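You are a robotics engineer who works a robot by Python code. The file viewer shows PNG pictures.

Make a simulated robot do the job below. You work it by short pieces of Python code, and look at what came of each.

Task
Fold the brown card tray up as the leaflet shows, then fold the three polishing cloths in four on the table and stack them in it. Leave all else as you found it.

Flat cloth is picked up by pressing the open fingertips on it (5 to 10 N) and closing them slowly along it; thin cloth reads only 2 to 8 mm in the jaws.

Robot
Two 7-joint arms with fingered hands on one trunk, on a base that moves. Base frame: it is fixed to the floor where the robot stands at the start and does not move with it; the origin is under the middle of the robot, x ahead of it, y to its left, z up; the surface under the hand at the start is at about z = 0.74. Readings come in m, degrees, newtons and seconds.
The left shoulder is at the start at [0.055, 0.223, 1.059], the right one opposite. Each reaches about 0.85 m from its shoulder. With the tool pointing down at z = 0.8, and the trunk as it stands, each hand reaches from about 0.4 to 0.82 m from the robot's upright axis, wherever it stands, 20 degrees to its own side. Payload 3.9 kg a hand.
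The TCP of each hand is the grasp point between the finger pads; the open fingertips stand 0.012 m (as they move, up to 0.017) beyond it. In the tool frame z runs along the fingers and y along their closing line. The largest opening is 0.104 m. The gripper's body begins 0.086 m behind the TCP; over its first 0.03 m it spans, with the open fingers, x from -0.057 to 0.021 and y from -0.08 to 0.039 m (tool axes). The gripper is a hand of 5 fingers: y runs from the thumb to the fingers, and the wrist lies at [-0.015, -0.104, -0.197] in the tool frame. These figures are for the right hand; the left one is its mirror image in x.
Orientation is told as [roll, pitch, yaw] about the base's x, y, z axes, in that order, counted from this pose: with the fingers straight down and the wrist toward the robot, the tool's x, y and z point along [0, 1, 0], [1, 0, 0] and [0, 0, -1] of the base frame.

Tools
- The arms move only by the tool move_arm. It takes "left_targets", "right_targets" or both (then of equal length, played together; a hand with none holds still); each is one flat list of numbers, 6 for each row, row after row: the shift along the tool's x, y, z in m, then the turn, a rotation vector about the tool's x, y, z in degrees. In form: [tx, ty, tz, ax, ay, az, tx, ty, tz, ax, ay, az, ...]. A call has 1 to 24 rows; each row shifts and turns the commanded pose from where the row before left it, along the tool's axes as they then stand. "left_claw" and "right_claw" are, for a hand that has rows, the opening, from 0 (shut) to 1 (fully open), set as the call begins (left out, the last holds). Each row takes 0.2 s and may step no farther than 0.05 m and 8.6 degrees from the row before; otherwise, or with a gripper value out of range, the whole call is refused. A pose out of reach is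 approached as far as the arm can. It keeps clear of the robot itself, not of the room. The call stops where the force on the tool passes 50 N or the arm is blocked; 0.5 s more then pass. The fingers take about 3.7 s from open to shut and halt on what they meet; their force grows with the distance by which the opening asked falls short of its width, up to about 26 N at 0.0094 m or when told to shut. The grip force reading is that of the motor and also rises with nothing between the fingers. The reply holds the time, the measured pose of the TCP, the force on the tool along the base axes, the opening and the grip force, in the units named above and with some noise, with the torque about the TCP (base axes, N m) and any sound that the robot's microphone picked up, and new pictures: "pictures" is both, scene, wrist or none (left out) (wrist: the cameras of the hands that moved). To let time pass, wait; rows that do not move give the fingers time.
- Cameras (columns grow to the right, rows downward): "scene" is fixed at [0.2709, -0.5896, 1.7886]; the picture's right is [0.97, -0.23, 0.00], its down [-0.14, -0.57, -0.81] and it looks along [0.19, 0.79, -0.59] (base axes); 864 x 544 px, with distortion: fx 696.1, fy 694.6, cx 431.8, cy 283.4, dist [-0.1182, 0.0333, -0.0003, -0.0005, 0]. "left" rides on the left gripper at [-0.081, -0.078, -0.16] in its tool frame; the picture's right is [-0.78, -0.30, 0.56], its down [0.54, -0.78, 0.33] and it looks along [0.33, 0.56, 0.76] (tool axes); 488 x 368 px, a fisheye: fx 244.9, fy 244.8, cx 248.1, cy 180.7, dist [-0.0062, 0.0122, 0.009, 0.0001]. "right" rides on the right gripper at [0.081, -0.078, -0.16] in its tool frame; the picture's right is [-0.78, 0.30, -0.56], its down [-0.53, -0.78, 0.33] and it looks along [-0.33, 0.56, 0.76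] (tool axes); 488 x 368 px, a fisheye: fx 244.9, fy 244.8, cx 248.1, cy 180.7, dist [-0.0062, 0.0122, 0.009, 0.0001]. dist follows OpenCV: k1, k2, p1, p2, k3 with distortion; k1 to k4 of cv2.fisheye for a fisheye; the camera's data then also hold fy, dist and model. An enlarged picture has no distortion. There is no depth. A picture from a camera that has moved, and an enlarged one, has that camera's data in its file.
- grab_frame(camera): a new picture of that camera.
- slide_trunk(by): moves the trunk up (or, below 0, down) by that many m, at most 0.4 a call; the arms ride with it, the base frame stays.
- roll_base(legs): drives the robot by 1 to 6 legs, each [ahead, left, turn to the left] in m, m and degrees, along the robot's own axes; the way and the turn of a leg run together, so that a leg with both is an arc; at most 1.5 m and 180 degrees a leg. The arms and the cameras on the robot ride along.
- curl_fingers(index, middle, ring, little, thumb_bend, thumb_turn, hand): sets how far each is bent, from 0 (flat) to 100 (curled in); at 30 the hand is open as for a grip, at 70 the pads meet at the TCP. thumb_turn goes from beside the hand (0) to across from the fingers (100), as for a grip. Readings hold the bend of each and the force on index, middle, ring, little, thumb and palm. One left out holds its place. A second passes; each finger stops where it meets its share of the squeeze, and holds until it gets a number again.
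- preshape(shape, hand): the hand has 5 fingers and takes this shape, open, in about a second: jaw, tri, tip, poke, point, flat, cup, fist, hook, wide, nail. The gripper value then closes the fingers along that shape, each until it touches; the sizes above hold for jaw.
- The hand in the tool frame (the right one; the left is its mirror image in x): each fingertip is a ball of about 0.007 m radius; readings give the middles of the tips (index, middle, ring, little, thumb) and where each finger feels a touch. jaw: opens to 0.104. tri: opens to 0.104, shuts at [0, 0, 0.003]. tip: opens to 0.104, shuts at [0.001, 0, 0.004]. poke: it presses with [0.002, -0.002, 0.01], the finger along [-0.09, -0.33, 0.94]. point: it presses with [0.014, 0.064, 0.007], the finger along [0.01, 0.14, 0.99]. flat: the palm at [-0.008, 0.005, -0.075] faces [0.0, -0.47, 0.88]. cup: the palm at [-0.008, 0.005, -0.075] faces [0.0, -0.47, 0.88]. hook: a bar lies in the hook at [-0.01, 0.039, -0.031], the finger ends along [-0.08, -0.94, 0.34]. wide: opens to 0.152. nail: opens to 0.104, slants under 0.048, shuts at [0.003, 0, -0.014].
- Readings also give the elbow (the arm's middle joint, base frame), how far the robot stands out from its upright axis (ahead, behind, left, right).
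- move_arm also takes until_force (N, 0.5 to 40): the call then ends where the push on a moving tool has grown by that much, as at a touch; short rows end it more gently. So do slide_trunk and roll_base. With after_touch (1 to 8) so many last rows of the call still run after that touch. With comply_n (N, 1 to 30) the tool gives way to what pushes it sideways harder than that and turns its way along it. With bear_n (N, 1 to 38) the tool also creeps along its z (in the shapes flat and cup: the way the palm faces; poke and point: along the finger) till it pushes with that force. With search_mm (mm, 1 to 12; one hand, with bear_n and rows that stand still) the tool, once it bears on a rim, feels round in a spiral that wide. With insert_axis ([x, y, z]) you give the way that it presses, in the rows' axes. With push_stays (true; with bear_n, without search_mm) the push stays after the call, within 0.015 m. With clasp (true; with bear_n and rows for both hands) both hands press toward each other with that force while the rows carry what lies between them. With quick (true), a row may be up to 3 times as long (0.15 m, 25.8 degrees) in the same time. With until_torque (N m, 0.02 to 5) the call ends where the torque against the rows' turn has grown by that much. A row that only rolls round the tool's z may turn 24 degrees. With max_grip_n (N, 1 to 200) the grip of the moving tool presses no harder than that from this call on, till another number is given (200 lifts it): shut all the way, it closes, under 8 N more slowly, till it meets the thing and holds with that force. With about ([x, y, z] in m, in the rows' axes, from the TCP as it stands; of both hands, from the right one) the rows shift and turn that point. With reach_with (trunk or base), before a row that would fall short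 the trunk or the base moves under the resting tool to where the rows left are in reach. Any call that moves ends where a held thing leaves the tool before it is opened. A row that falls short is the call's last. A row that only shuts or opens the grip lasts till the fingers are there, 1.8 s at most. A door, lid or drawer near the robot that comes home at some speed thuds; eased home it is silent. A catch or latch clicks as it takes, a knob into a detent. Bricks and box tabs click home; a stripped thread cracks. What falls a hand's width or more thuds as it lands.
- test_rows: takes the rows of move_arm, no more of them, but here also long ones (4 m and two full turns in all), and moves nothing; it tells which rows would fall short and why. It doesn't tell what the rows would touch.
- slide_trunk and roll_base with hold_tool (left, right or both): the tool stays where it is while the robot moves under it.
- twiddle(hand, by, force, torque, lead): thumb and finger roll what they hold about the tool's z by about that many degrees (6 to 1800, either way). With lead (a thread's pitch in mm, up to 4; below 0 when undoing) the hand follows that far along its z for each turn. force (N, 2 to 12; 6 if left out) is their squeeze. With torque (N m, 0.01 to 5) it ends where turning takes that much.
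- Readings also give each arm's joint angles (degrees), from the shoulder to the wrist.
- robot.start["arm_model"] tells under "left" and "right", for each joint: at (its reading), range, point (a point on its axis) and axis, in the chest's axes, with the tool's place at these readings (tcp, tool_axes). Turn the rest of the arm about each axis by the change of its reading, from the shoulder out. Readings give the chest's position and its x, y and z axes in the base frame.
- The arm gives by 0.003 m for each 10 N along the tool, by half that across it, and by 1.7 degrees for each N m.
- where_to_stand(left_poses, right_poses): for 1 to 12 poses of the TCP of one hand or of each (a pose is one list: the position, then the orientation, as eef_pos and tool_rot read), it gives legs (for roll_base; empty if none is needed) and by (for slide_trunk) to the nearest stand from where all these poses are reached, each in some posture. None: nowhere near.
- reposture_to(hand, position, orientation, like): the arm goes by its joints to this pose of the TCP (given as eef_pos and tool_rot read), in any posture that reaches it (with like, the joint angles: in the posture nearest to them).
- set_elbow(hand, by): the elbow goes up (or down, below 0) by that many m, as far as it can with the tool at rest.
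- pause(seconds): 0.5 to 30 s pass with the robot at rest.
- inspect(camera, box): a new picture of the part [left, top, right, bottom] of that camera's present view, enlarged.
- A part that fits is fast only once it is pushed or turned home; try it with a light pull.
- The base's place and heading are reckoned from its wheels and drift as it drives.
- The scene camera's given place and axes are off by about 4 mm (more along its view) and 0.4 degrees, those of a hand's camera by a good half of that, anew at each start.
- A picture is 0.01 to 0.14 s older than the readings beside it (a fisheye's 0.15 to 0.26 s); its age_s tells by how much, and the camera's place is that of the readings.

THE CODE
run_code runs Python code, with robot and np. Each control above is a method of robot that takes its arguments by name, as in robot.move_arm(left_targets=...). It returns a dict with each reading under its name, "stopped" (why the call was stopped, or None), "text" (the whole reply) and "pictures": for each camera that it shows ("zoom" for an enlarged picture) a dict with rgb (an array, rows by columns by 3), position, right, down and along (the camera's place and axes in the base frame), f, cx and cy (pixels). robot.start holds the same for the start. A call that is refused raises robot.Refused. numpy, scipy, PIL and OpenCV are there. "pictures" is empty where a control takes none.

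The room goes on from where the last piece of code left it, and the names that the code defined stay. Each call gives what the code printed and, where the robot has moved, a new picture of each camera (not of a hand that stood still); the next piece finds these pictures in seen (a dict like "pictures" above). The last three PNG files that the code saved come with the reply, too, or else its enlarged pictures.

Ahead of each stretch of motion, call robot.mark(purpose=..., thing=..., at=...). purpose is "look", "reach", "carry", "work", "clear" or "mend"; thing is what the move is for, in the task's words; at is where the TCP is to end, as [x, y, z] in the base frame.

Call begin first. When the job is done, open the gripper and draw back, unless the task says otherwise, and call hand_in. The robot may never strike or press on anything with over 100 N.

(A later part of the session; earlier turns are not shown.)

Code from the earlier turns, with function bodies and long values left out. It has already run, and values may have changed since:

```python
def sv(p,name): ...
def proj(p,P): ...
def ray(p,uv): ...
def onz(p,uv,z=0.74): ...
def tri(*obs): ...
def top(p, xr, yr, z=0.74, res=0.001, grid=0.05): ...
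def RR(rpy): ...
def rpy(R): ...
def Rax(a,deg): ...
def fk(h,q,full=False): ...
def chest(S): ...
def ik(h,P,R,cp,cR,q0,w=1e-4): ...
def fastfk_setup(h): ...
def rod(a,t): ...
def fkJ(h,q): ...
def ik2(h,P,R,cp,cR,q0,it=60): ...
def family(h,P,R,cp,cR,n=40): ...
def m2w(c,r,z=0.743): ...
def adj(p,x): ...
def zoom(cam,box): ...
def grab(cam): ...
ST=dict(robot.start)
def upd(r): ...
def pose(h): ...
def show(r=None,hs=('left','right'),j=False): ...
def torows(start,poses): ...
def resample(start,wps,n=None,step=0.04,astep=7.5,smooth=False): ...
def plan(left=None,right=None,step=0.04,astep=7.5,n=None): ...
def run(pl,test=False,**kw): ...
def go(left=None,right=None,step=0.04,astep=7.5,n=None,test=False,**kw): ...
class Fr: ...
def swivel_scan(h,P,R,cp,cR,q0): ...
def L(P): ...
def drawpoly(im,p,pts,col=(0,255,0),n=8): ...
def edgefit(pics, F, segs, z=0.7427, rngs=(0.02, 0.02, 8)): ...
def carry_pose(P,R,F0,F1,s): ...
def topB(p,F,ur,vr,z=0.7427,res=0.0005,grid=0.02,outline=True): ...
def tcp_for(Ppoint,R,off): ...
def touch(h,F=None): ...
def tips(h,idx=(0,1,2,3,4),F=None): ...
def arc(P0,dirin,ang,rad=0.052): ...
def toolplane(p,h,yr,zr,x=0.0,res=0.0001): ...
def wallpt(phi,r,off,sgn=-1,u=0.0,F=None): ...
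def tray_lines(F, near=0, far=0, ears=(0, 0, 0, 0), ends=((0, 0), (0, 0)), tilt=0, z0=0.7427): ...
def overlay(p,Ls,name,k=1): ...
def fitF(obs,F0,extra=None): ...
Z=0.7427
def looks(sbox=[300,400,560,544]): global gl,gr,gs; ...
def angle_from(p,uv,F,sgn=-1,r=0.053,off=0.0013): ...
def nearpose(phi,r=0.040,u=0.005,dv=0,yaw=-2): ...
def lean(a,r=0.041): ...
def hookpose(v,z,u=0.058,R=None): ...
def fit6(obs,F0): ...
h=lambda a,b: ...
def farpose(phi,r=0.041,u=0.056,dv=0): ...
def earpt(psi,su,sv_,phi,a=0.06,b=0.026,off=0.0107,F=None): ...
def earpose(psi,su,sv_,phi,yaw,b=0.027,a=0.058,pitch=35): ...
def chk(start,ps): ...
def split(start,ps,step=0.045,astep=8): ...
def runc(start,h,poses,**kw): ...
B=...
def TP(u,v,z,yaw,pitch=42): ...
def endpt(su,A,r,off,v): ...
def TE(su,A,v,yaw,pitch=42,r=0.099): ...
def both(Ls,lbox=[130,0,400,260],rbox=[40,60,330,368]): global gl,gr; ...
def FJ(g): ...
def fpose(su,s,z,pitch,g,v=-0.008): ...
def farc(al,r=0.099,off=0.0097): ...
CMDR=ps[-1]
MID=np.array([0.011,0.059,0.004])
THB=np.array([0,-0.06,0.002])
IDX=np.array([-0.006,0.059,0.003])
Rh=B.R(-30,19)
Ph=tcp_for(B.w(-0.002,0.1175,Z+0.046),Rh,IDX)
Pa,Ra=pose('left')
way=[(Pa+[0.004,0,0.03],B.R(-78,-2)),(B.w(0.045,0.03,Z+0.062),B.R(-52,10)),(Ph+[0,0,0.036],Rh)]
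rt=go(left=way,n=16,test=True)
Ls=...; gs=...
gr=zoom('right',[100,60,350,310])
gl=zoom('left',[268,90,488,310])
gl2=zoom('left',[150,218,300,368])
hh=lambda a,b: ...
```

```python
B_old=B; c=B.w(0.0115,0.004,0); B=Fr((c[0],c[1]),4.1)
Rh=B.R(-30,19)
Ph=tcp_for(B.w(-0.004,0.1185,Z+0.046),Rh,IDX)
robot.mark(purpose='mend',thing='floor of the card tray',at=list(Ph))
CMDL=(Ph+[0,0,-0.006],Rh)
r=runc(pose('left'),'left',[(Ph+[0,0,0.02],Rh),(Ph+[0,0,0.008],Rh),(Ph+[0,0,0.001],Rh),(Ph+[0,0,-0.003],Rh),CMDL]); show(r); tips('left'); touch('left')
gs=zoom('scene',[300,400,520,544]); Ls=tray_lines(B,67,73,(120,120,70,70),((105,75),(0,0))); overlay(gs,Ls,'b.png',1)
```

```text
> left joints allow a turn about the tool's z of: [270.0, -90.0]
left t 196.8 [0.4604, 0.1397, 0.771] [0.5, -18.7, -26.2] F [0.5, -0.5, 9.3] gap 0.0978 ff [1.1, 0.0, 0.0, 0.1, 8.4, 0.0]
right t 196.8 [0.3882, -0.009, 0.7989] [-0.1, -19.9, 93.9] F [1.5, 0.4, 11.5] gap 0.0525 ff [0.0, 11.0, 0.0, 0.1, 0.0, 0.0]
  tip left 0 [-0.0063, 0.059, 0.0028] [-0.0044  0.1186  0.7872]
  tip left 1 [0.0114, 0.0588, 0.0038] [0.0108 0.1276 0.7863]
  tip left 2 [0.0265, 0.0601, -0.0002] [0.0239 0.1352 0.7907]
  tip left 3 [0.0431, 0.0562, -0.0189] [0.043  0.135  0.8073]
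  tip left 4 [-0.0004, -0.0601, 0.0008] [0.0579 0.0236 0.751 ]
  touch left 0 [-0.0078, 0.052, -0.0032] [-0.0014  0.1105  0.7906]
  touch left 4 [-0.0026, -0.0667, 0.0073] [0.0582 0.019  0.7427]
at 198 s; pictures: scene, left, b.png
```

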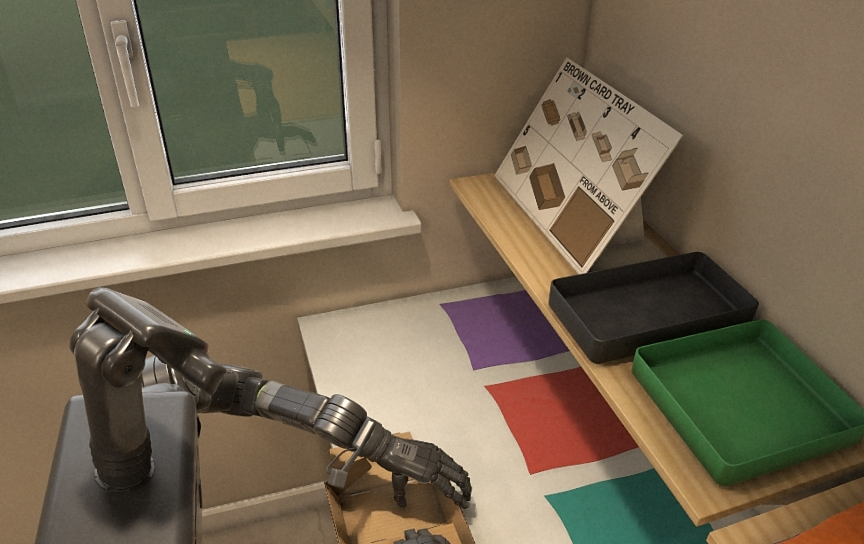

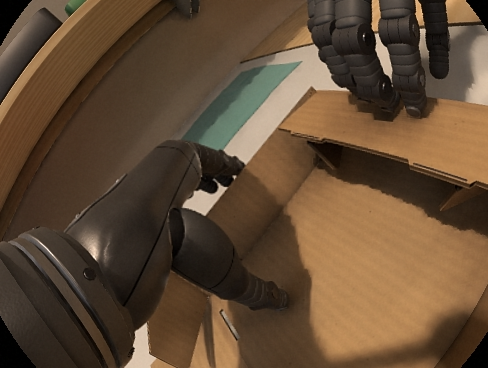

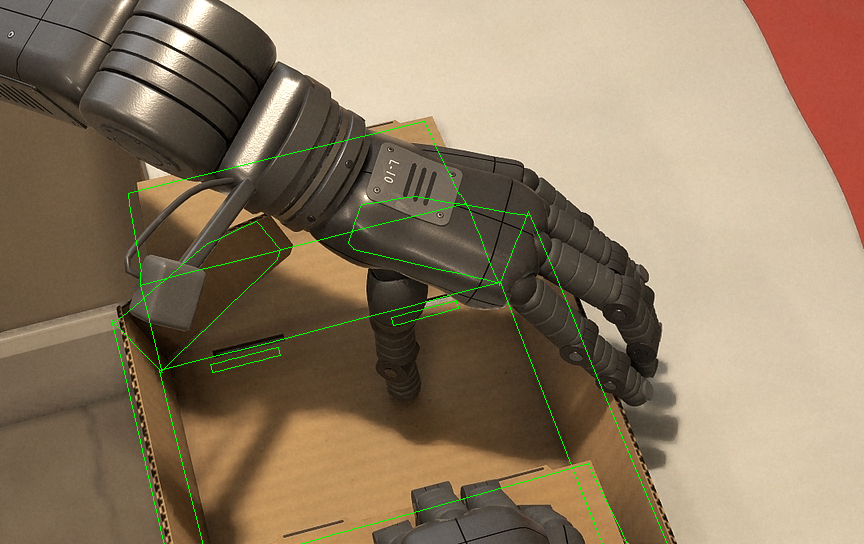

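```python
def run2(sl,pl_,sr,pr_,**kw):
    n=max(len(pl_),len(pr_)); pl_=list(pl_)+[pl_[-1]]*(n-len(pl_)); pr_=list(pr_)+[pr_[-1]]*(n-len(pr_))
    a_=torows(sl,pl_); b_=torows(sr,pr_)
    for i in range(0,n,24):
        r_=upd(robot.move_arm(left_targets=a_[6*i:6*i+144],right_targets=b_[6*i:6*i+144],**kw))
        if r_['stopped']: break
    return r_
c=B.w(0.002,0.0,0); B=Fr((c[0],c[1]),4.1)
print(np.round(B.l(CMDR[0]),4), np.round(B.l(CMDR[0]+CMDR[1]@FJ(0.5)),4))
newL=(CMDL[0]+[0,0,-0.0045],Rh)
pr_=[fpose(-1,0.028,0.063,19,0.5),fpose(-1,0.028,0.072,19,0.5),fpose(-1,0.025,0.083,19,0.5),fpose(-1,0.018,0.093,19,0.5),fpose(-1,0.008,0.099,19,0.5)]
robot.mark(purpose='mend',thing='right end flap of the card tray',at=list(pr_[-1][0]))
r=run2(CMDL,[newL],CMDR,pr_); CMDL=newL; CMDR=pr_[-1]; show(r); touch('left'); touch('right')
Ls=tray_lines(B,67,73,(85,85,70,70),((85,35),(0,0)))
gr=zoom('right',[80,40,380,340]); overlay(gr,Ls,'a.png',2)
gl=zoom('left',[238,0,488,250]); overlay(gl,Ls,'b.png',2)
```

```text
[-0.118  -0.012   0.7926] [-0.085  -0.012   0.7997]
  > left joints allow a turn about the tool's z of: [270.0, -100.0]
  > right joints allow a turn about the tool's z of: [170.0, -160.0]
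left t 200.4 [0.4597, 0.1398, 0.7708] [0.1, -18.6, -26.3] F [-0.3, 1.5, 18.1] gap 0.0938 ff [4.0, 0.1, 0.1, 0.1, 14.3, 0.1]
right t 200.4 [0.392, -0.0288, 0.8351] [0.2, -19.0, 94.0] F [0.2, -0.2, 0.2] gap 0.0516 ff [0.3, 0.2, 0.1, 0.0, 0.1, 0.0]
  touch left 0 [-0.0094, 0.0449, -0.0077] [-0.0006  0.1019  0.7924]
  touch left 4 [-0.004, -0.0647, 0.0077] [0.0542 0.0193 0.7429]
at 203 s; pictures: scene, right, a.png, b.png
```

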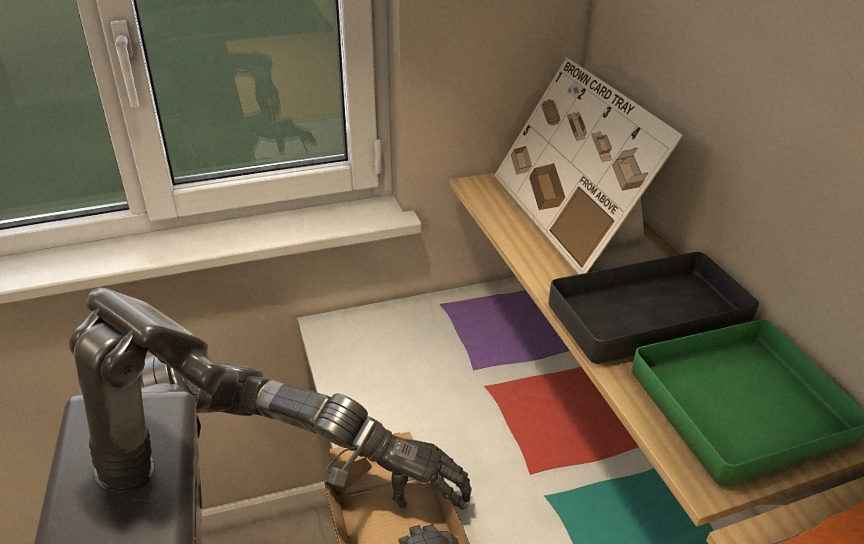

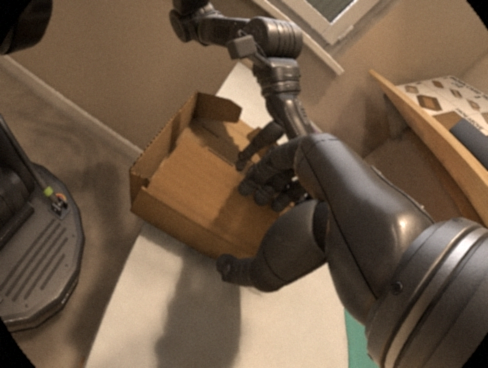

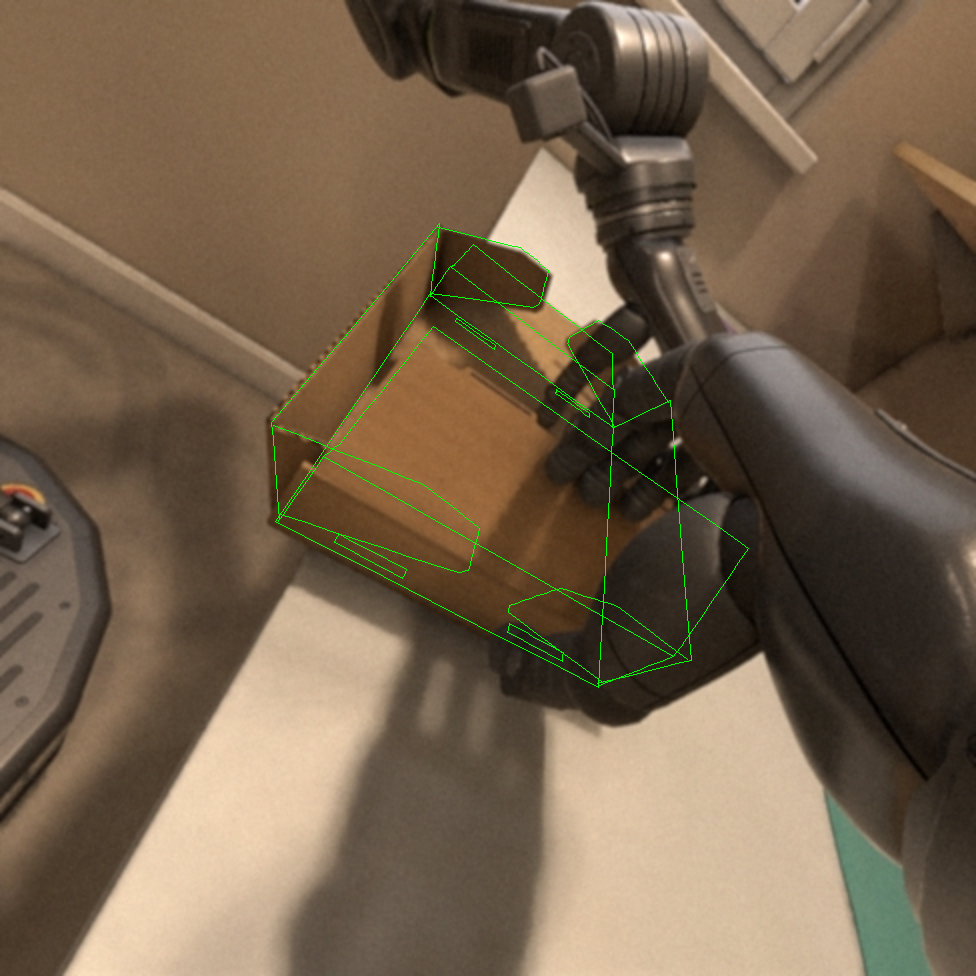

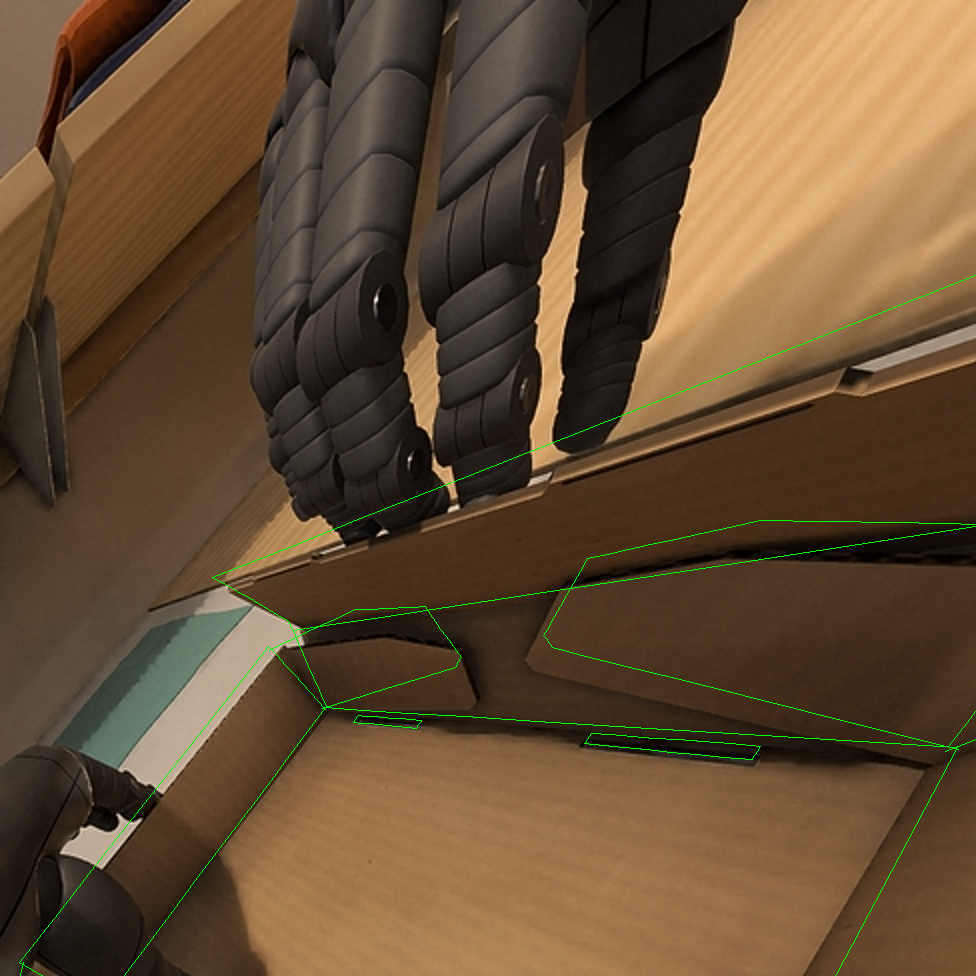

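```python
tips('left'); print(ST['left_bend']); tips('right',(0,1,2,4))
gs=zoom('scene',[320,450,490,544]); overlay(gs,Ls,'c.png',1)
gl3=zoom('left',[190,130,330,270]); overlay(gl3,Ls,'b.png',2)
gr2=zoom('right',[150,140,260,250]); overlay(gr2,Ls,'a.png',2)
for nm,p,uv in [('l slotF a',gl,hh(352,723)),('l slotF b',gl,hh(420,730)),('l slotN a',gl,hh(582,745)),('l slotN b',gl,hh(757,764)),('l near corner',gl,hh(925,767)),('l far corner',gl,hh(322,722)),('r corner',gr,hh(270,522)),('r edge',gr,hh(490,637))]:
    print(nm,np.round(B.l(onz(p,uv,Z)),4))
```

```text
tip left 0 [-0.0056, 0.0525, 0.0048] [-0.003   0.1135  0.783 ]
  tip left 1 [0.0114, 0.0588, 0.0038] [0.0088 0.1269 0.786 ]
  tip left 2 [0.0265, 0.0601, -0.0002] [0.0219 0.1345 0.7902]
  tip left 3 [0.0431, 0.0562, -0.0189] [0.0411 0.1346 0.8067]
  tip left 4 [0.0001, -0.0578, 0.0011] [0.0554 0.0252 0.7513]
[35.0, 30.0, 30.0, 31.0, 36.0, 98.0]
  tip right 0 [0.0041, 0.0324, 0.0042] [-0.1035 -0.0116  0.8417]
  tip right 1 [-0.0107, 0.0337, 0.0048] [-0.1021  0.0032  0.8415]
  tip right 2 [-0.0272, 0.0335, 0.0001] [-0.1038  0.0197  0.8458]
  tip right 4 [-0.0002, -0.0337, 0.003] [-0.1664 -0.0074  0.8213]
l slotF a [-0.102   0.0635  0.7427]
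l slotF b [-0.1017  0.0268  0.7427]
l slotN a [-0.102  -0.0286  0.7427]
l slotN b [-0.1012 -0.064   0.7427]
l near corner [-0.105  -0.0852  0.7427]
l far corner [-0.1006  0.0828  0.7427]
r corner [-0.1129 -0.0891  0.7427]
r edge [-0.114   0.0203  0.7427]
at 207 s; pictures: c.png, b.png, a.png
```

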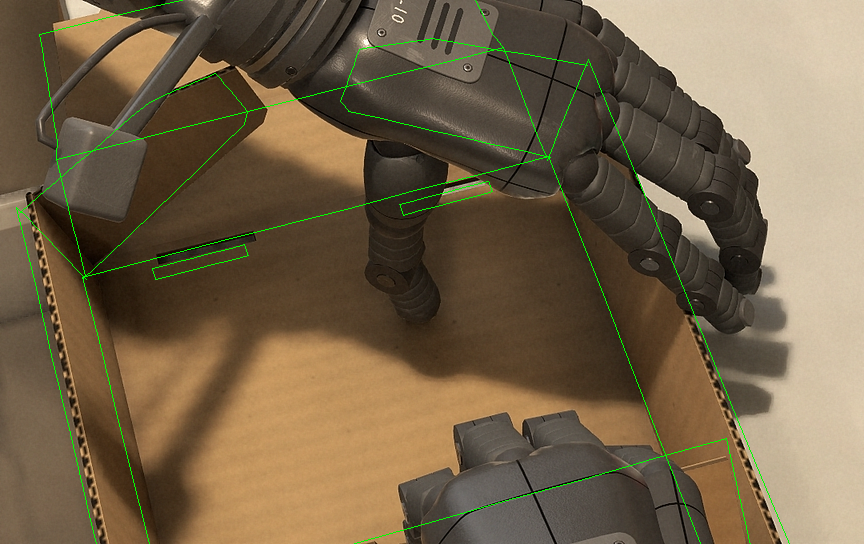

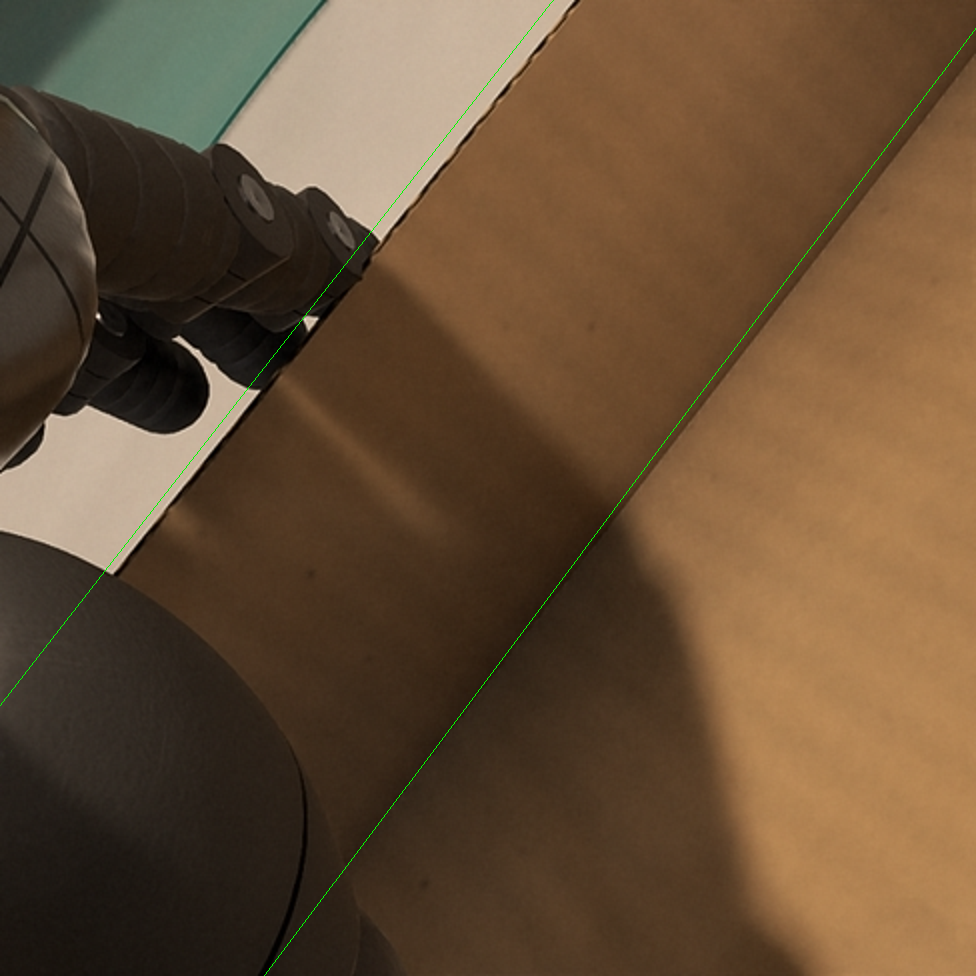

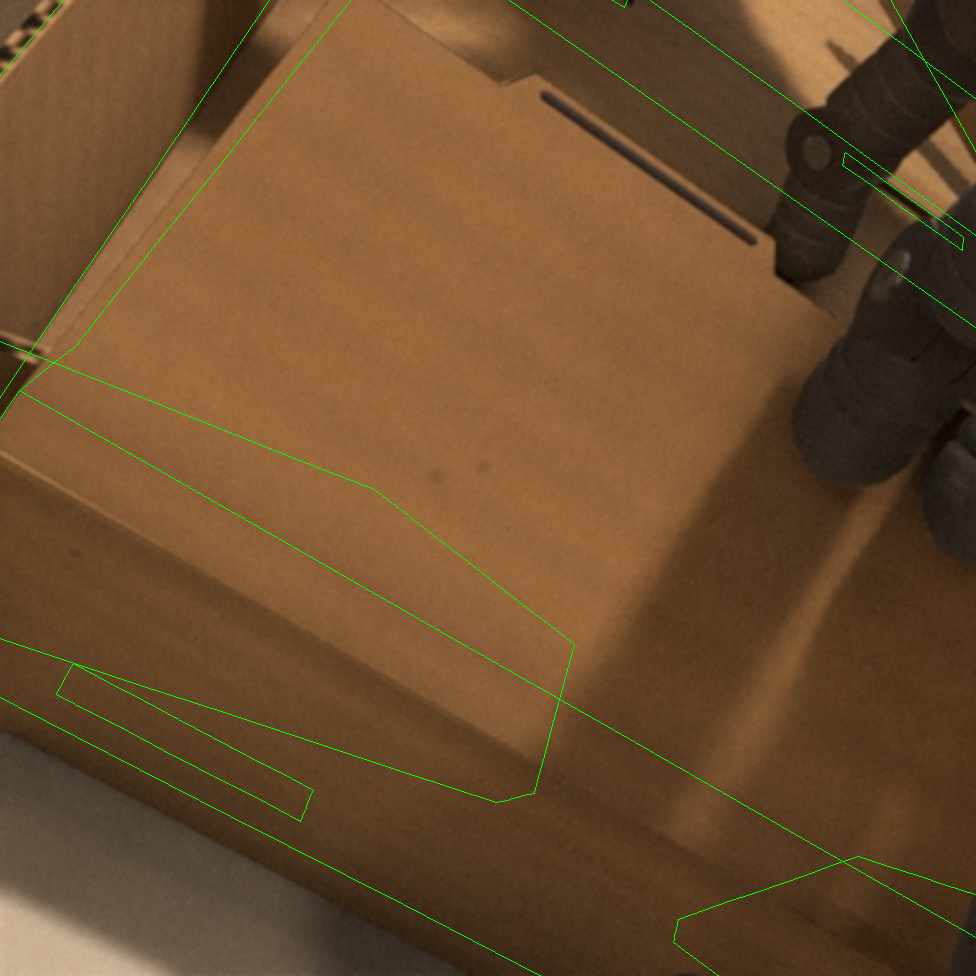

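```python
robot.mark(purpose='work',thing='far long wall of the card tray',at=list(pose('left')[0]))
r=upd(robot.curl_fingers(hand='left',index=48,middle=54)); show(r); tips('left'); touch('left'); print(ST['left_bend'])
Ls=tray_lines(B,70,90,(85,85,70,70),((80,45),(0,0)))
gl=zoom('left',[208,0,488,280]); overlay(gl,Ls,'b.png',2)
gs=zoom('scene',[320,450,490,544]); overlay(gs,Ls,'c.png',1)
```

```text
left t 208.5 [0.4592, 0.1407, 0.7699] [0.2, -17.9, -26.4] F [-0.6, 2.5, 18.3] gap 0.097 ff [0.1, 1.4, 0.0, 0.0, 18.2, 0.1]
right t 208.5 [0.392, -0.0286, 0.8349] [0.3, -18.9, 93.9] F [-0.2, -0.1, 0.3] gap 0.0519 ff [0.0, 0.4, 0.0, 0.1, 0.0, 0.0]
  tip left 0 [-0.0081, 0.0535, 0.0041] [-0.0047  0.1125  0.7824]
  tip left 1 [0.0112, 0.0271, 0.0042] [0.0247 0.1006 0.7743]
  tip left 2 [0.0265, 0.0601, -0.0002] [0.0226 0.1343 0.7887]
  tip left 3 [0.0431, 0.0562, -0.0189] [0.0416 0.1345 0.8053]
  tip left 4 [-0.0018, -0.0579, 0.0008] [0.055  0.0235 0.7513]
  touch left 1 [0.0073, 0.0215, 0.0019] [0.0244 0.0935 0.7747]
  touch left 4 [-0.0047, -0.064, 0.0079] [0.0544 0.0189 0.7427]
[33.0, 55.0, 30.0, 31.0, 38.0, 99.0]
at 209 s; pictures: scene, left, b.png, c.png
```

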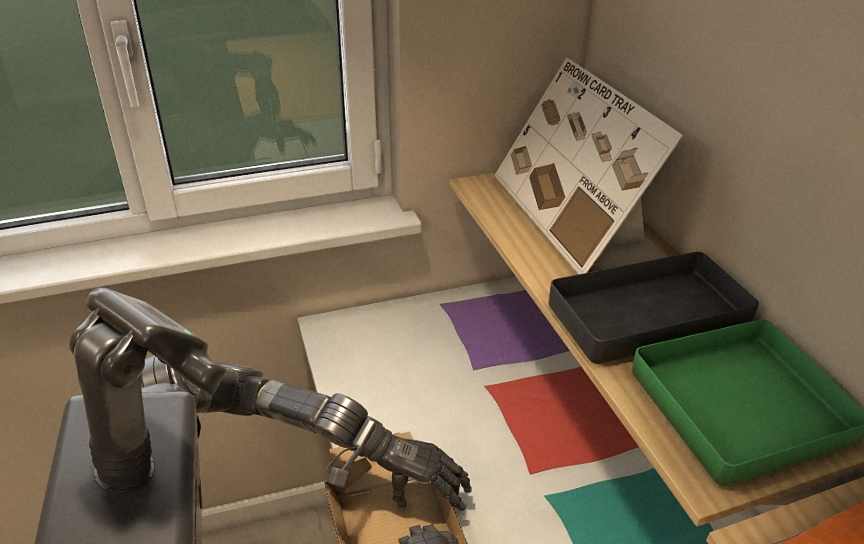

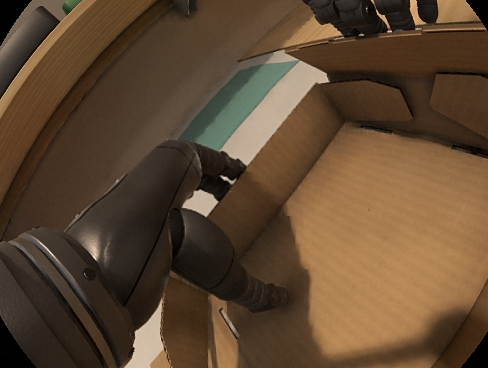

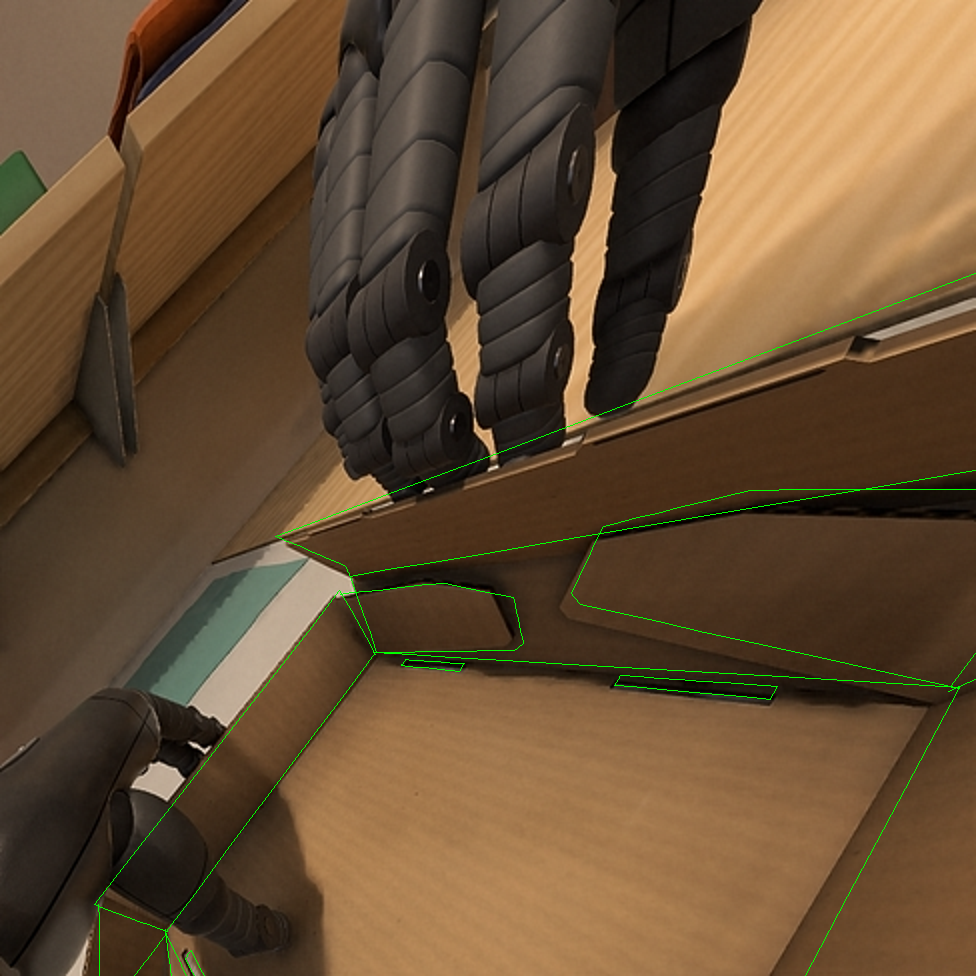

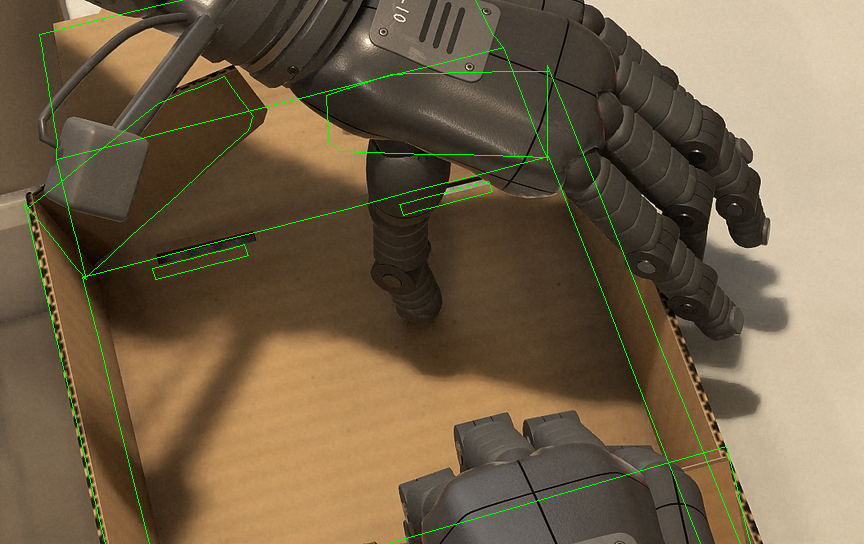

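```python
r=upd(robot.curl_fingers(hand='left',index=48,middle=60)); show(r); tips('left',(0,1,4)); touch('left'); print(ST['left_bend'])
gl=zoom('left',[280,40,420,180]); overlay(gl,Ls,'b.png',2)
gs=zoom('scene',[320,450,490,544]); overlay(gs,Ls,'c.png',1)
```

```text
left t 209.5 [0.4593, 0.1409, 0.7699] [0.3, -17.9, -26.4] F [-0.4, 3.1, 17.7] gap 0.0855 ff [0.0, 2.2, 0.0, 0.0, 17.0, 0.1]
right t 209.5 [0.392, -0.0287, 0.8349] [0.3, -18.9, 93.9] F [0.1, -0.3, 0.4] gap 0.0514 ff [0.0, 0.7, 0.0, 0.1, 0.0, 0.0]
  tip left 0 [-0.0057, 0.0429, 0.0047] [0.0026 0.1053 0.7786]
  tip left 1 [0.0117, 0.0221, 0.004] [0.0277 0.0969 0.7729]
  tip left 4 [-0.0018, -0.0579, 0.0008] [0.0552 0.0236 0.7513]
  touch left 1 [0.008, 0.0181, 0.0036] [0.0265 0.0916 0.7721]
  touch left 4 [-0.0051, -0.0635, 0.0075] [0.0541 0.0191 0.7432]
[42.0, 58.0, 30.0, 31.0, 38.0, 99.0]
at 210 s; pictures: scene, left, b.png, c.png
```

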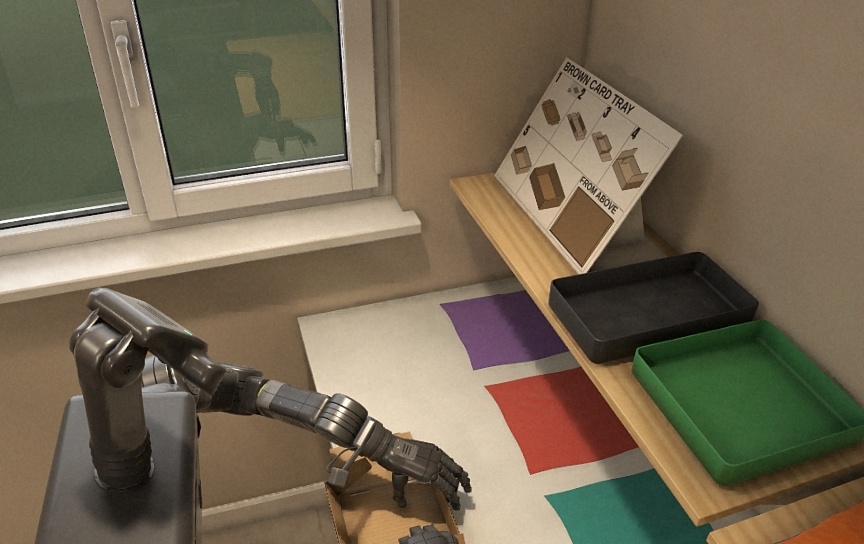

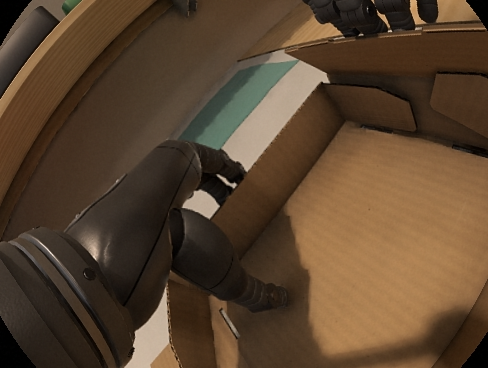

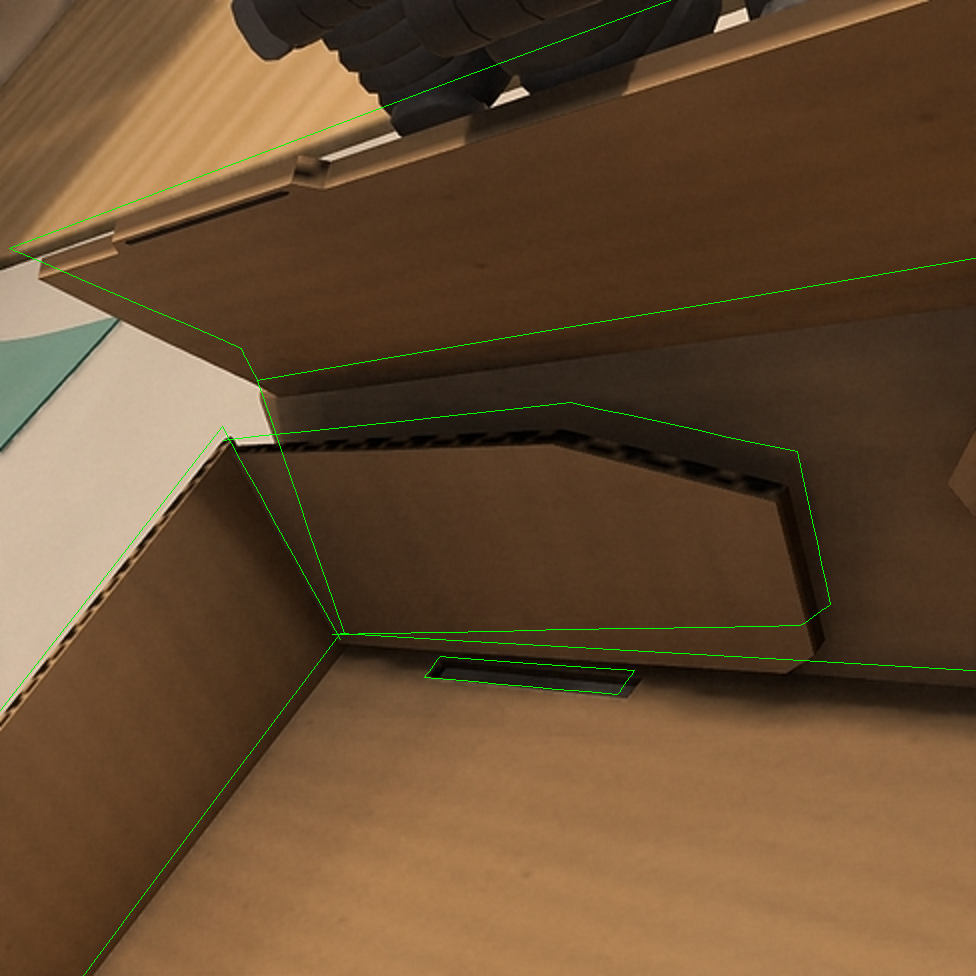

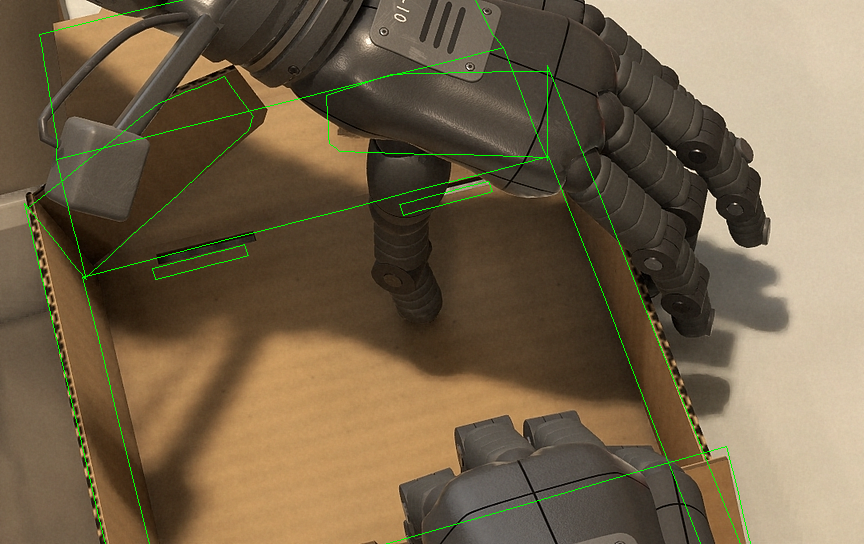

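```python
pr_=[fpose(-1,0.019,0.095,19,0.5),fpose(-1,0.029,0.089,19,0.5),fpose(-1,0.036,0.081,18,0.5),fpose(-1,0.040,0.073,17,0.5),fpose(-1,0.042,0.066,16,0.5),fpose(-1,0.042,0.060,14,0.5)]
robot.mark(purpose='work',thing='right end wall of the card tray',at=list(pr_[-1][0]))
r=runc(CMDR,'right',pr_); CMDR=pr_[-1]; show(r); touch('right'); tips('right',(0,1,2,4)); touch('left')
Ls=tray_lines(B,85,90,(90,90,70,70),((90,100),(0,0)))
gr=zoom('right',[100,60,350,310]); overlay(gr,Ls,'a.png',2)
gl=zoom('left',[268,20,488,240]); overlay(gl,Ls,'b.png',2)
```

```text
> right joints allow a turn about the tool's z of: [160.0, -170.0]
left t 211.2 [0.4593, 0.141, 0.7699] [0.3, -18.0, -26.4] F [-0.1, 2.2, 17.9] gap 0.0851 ff [0.0, 2.2, 0.1, 0.0, 17.1, 0.0]
right t 211.2 [0.3895, 0.0047, 0.8009] [0.2, -14.0, 94.0] F [0.0, -0.5, 4.7] gap 0.0525 ff [0.1, 4.3, 0.0, 0.0, 0.1, 0.1]
  touch right 1 [-0.0091, 0.0321, 0.0114] [-0.068   0.0015  0.7976]
  tip right 0 [0.0065, 0.0342, 0.005] [-0.0675 -0.0141  0.8043]
  tip right 1 [-0.0111, 0.0325, 0.0034] [-0.0696  0.0035  0.8054]
  tip right 2 [-0.0272, 0.0335, 0.0001] [-0.0694  0.0196  0.8088]
  tip right 4 [-0.0002, -0.0337, 0.003] [-0.1339 -0.0075  0.7898]
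  touch left 1 [0.0074, 0.0187, 0.0033] [0.0259 0.0917 0.7726]
  touch left 4 [-0.0055, -0.064, 0.0077] [0.054  0.0186 0.7428]
at 211 s; pictures: scene, right, a.png, b.png
```

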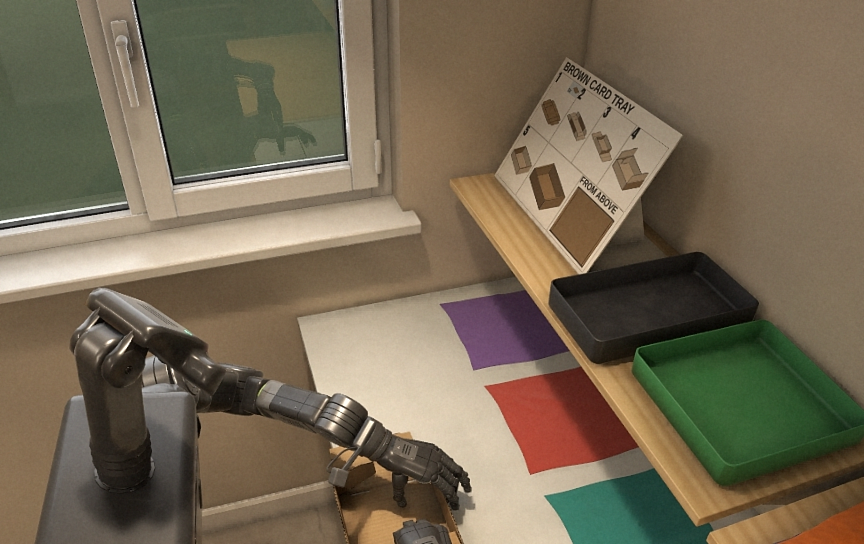

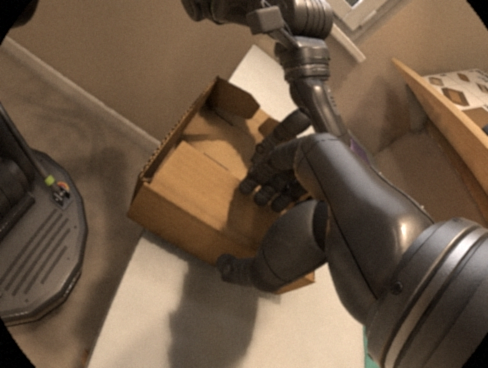

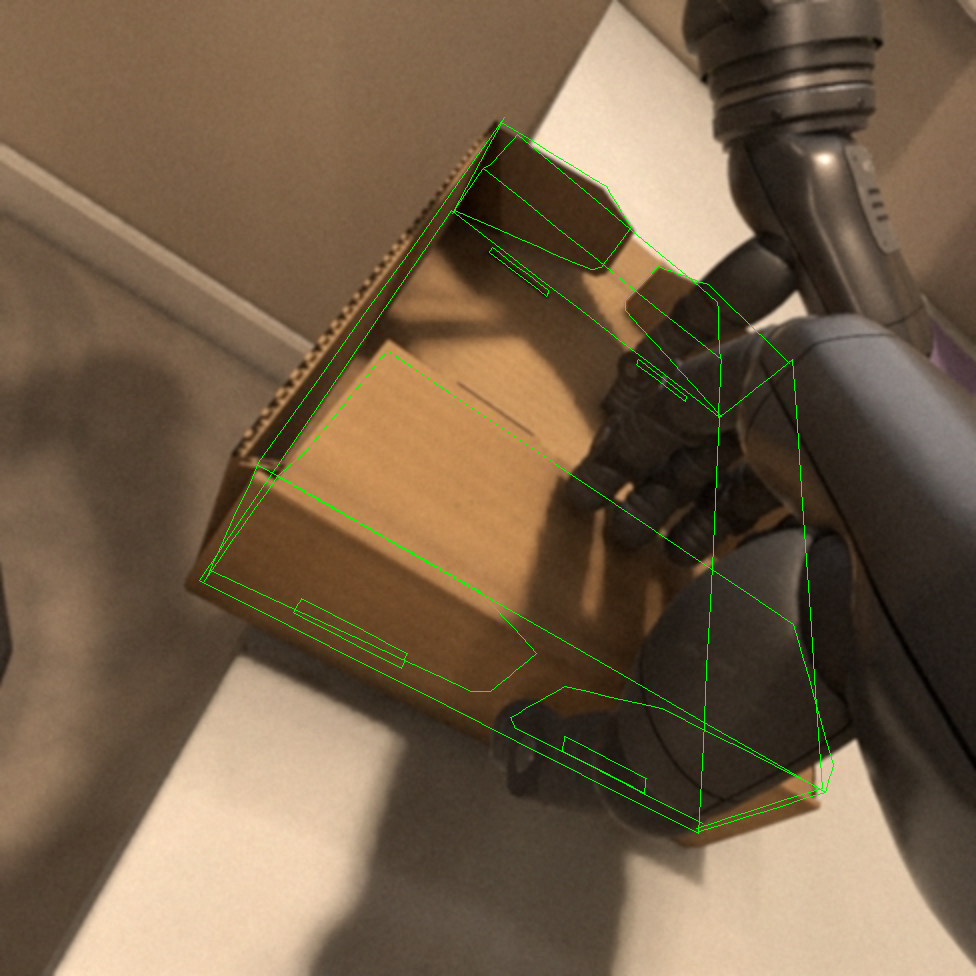

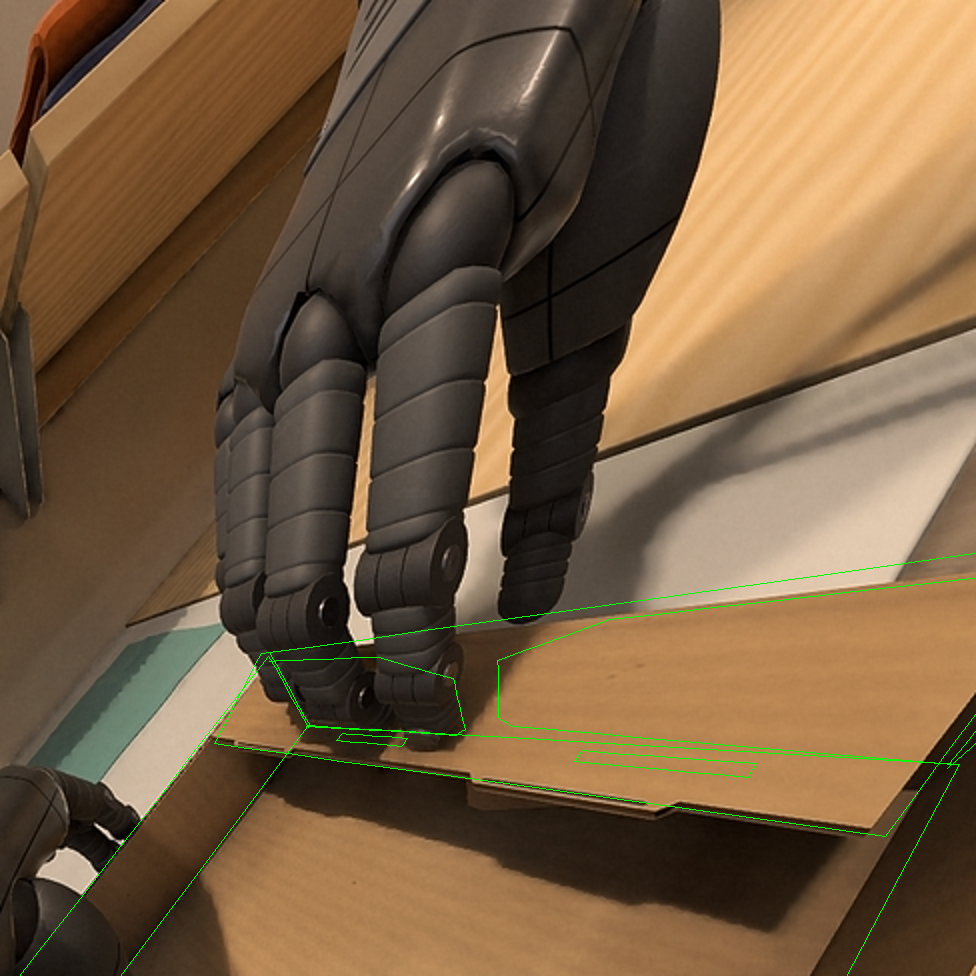

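```python
pr_=[fpose(-1,0.042,0.051,9,0.5),fpose(-1,0.040,0.042,4,0.5),fpose(-1,0.037,0.035,-1,0.5),fpose(-1,0.033,0.029,-5,0.5)]
robot.mark(purpose='work',thing='right inner wall of the card tray',at=list(pr_[-1][0]))
r=runc(CMDR,'right',pr_); CMDR=pr_[-1]; show(r); touch('right'); tips('right',(0,1,2,3,4)); touch('left')
Ls=tray_lines(B,88,90,(90,90,70,70),((88,145),(0,0)))
gr=zoom('right',[100,60,350,310]); overlay(gr,Ls,'a.png',2)
gl=zoom('left',[288,40,488,240]); overlay(gl,Ls,'b.png',2)
```

```text
> right joints allow a turn about the tool's z of: [160.0, -170.0]
left t 212.4 [0.458, 0.1415, 0.7701] [0.2, -18.2, -26.4] F [0.3, 2.3, 17.4] gap 0.0841 ff [0.0, 2.2, 0.0, 0.1, 17.1, 0.1]
right t 212.4 [0.3896, 0.0052, 0.7979] [-0.7, 1.7, 94.3] F [-1.1, 7.1, 35.7] gap 0.0541 ff [11.1, 24.9, 0.0, 0.1, 0.0, 0.0]
  touch right 0 [0.0099, 0.0377, 0.0108] [-0.0641 -0.0174  0.7859]
  touch right 1 [-0.0068, 0.033, 0.0101] [-0.0687 -0.0007  0.7869]
  tip right 0 [0.0062, 0.0365, 0.0024] [-0.065  -0.0138  0.7943]
  tip right 1 [-0.0112, 0.0339, 0.0023] [-0.0676  0.0036  0.7947]
  tip right 2 [-0.0272, 0.0335, 0.0001] [-0.0679  0.0196  0.7971]
  tip right 3 [-0.0423, 0.0351, -0.0117] [-0.0658  0.0346  0.8091]
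  tip right 4 [-0.0002, -0.0337, 0.003] [-0.1352 -0.0071  0.7959]
  touch left 1 [0.0086, 0.0175, 0.0036] [0.028  0.0901 0.7722]
  touch left 4 [-0.0056, -0.0631, 0.0079] [0.054  0.0181 0.7429]
at 212 s; pictures: scene, right, a.png, b.png
```

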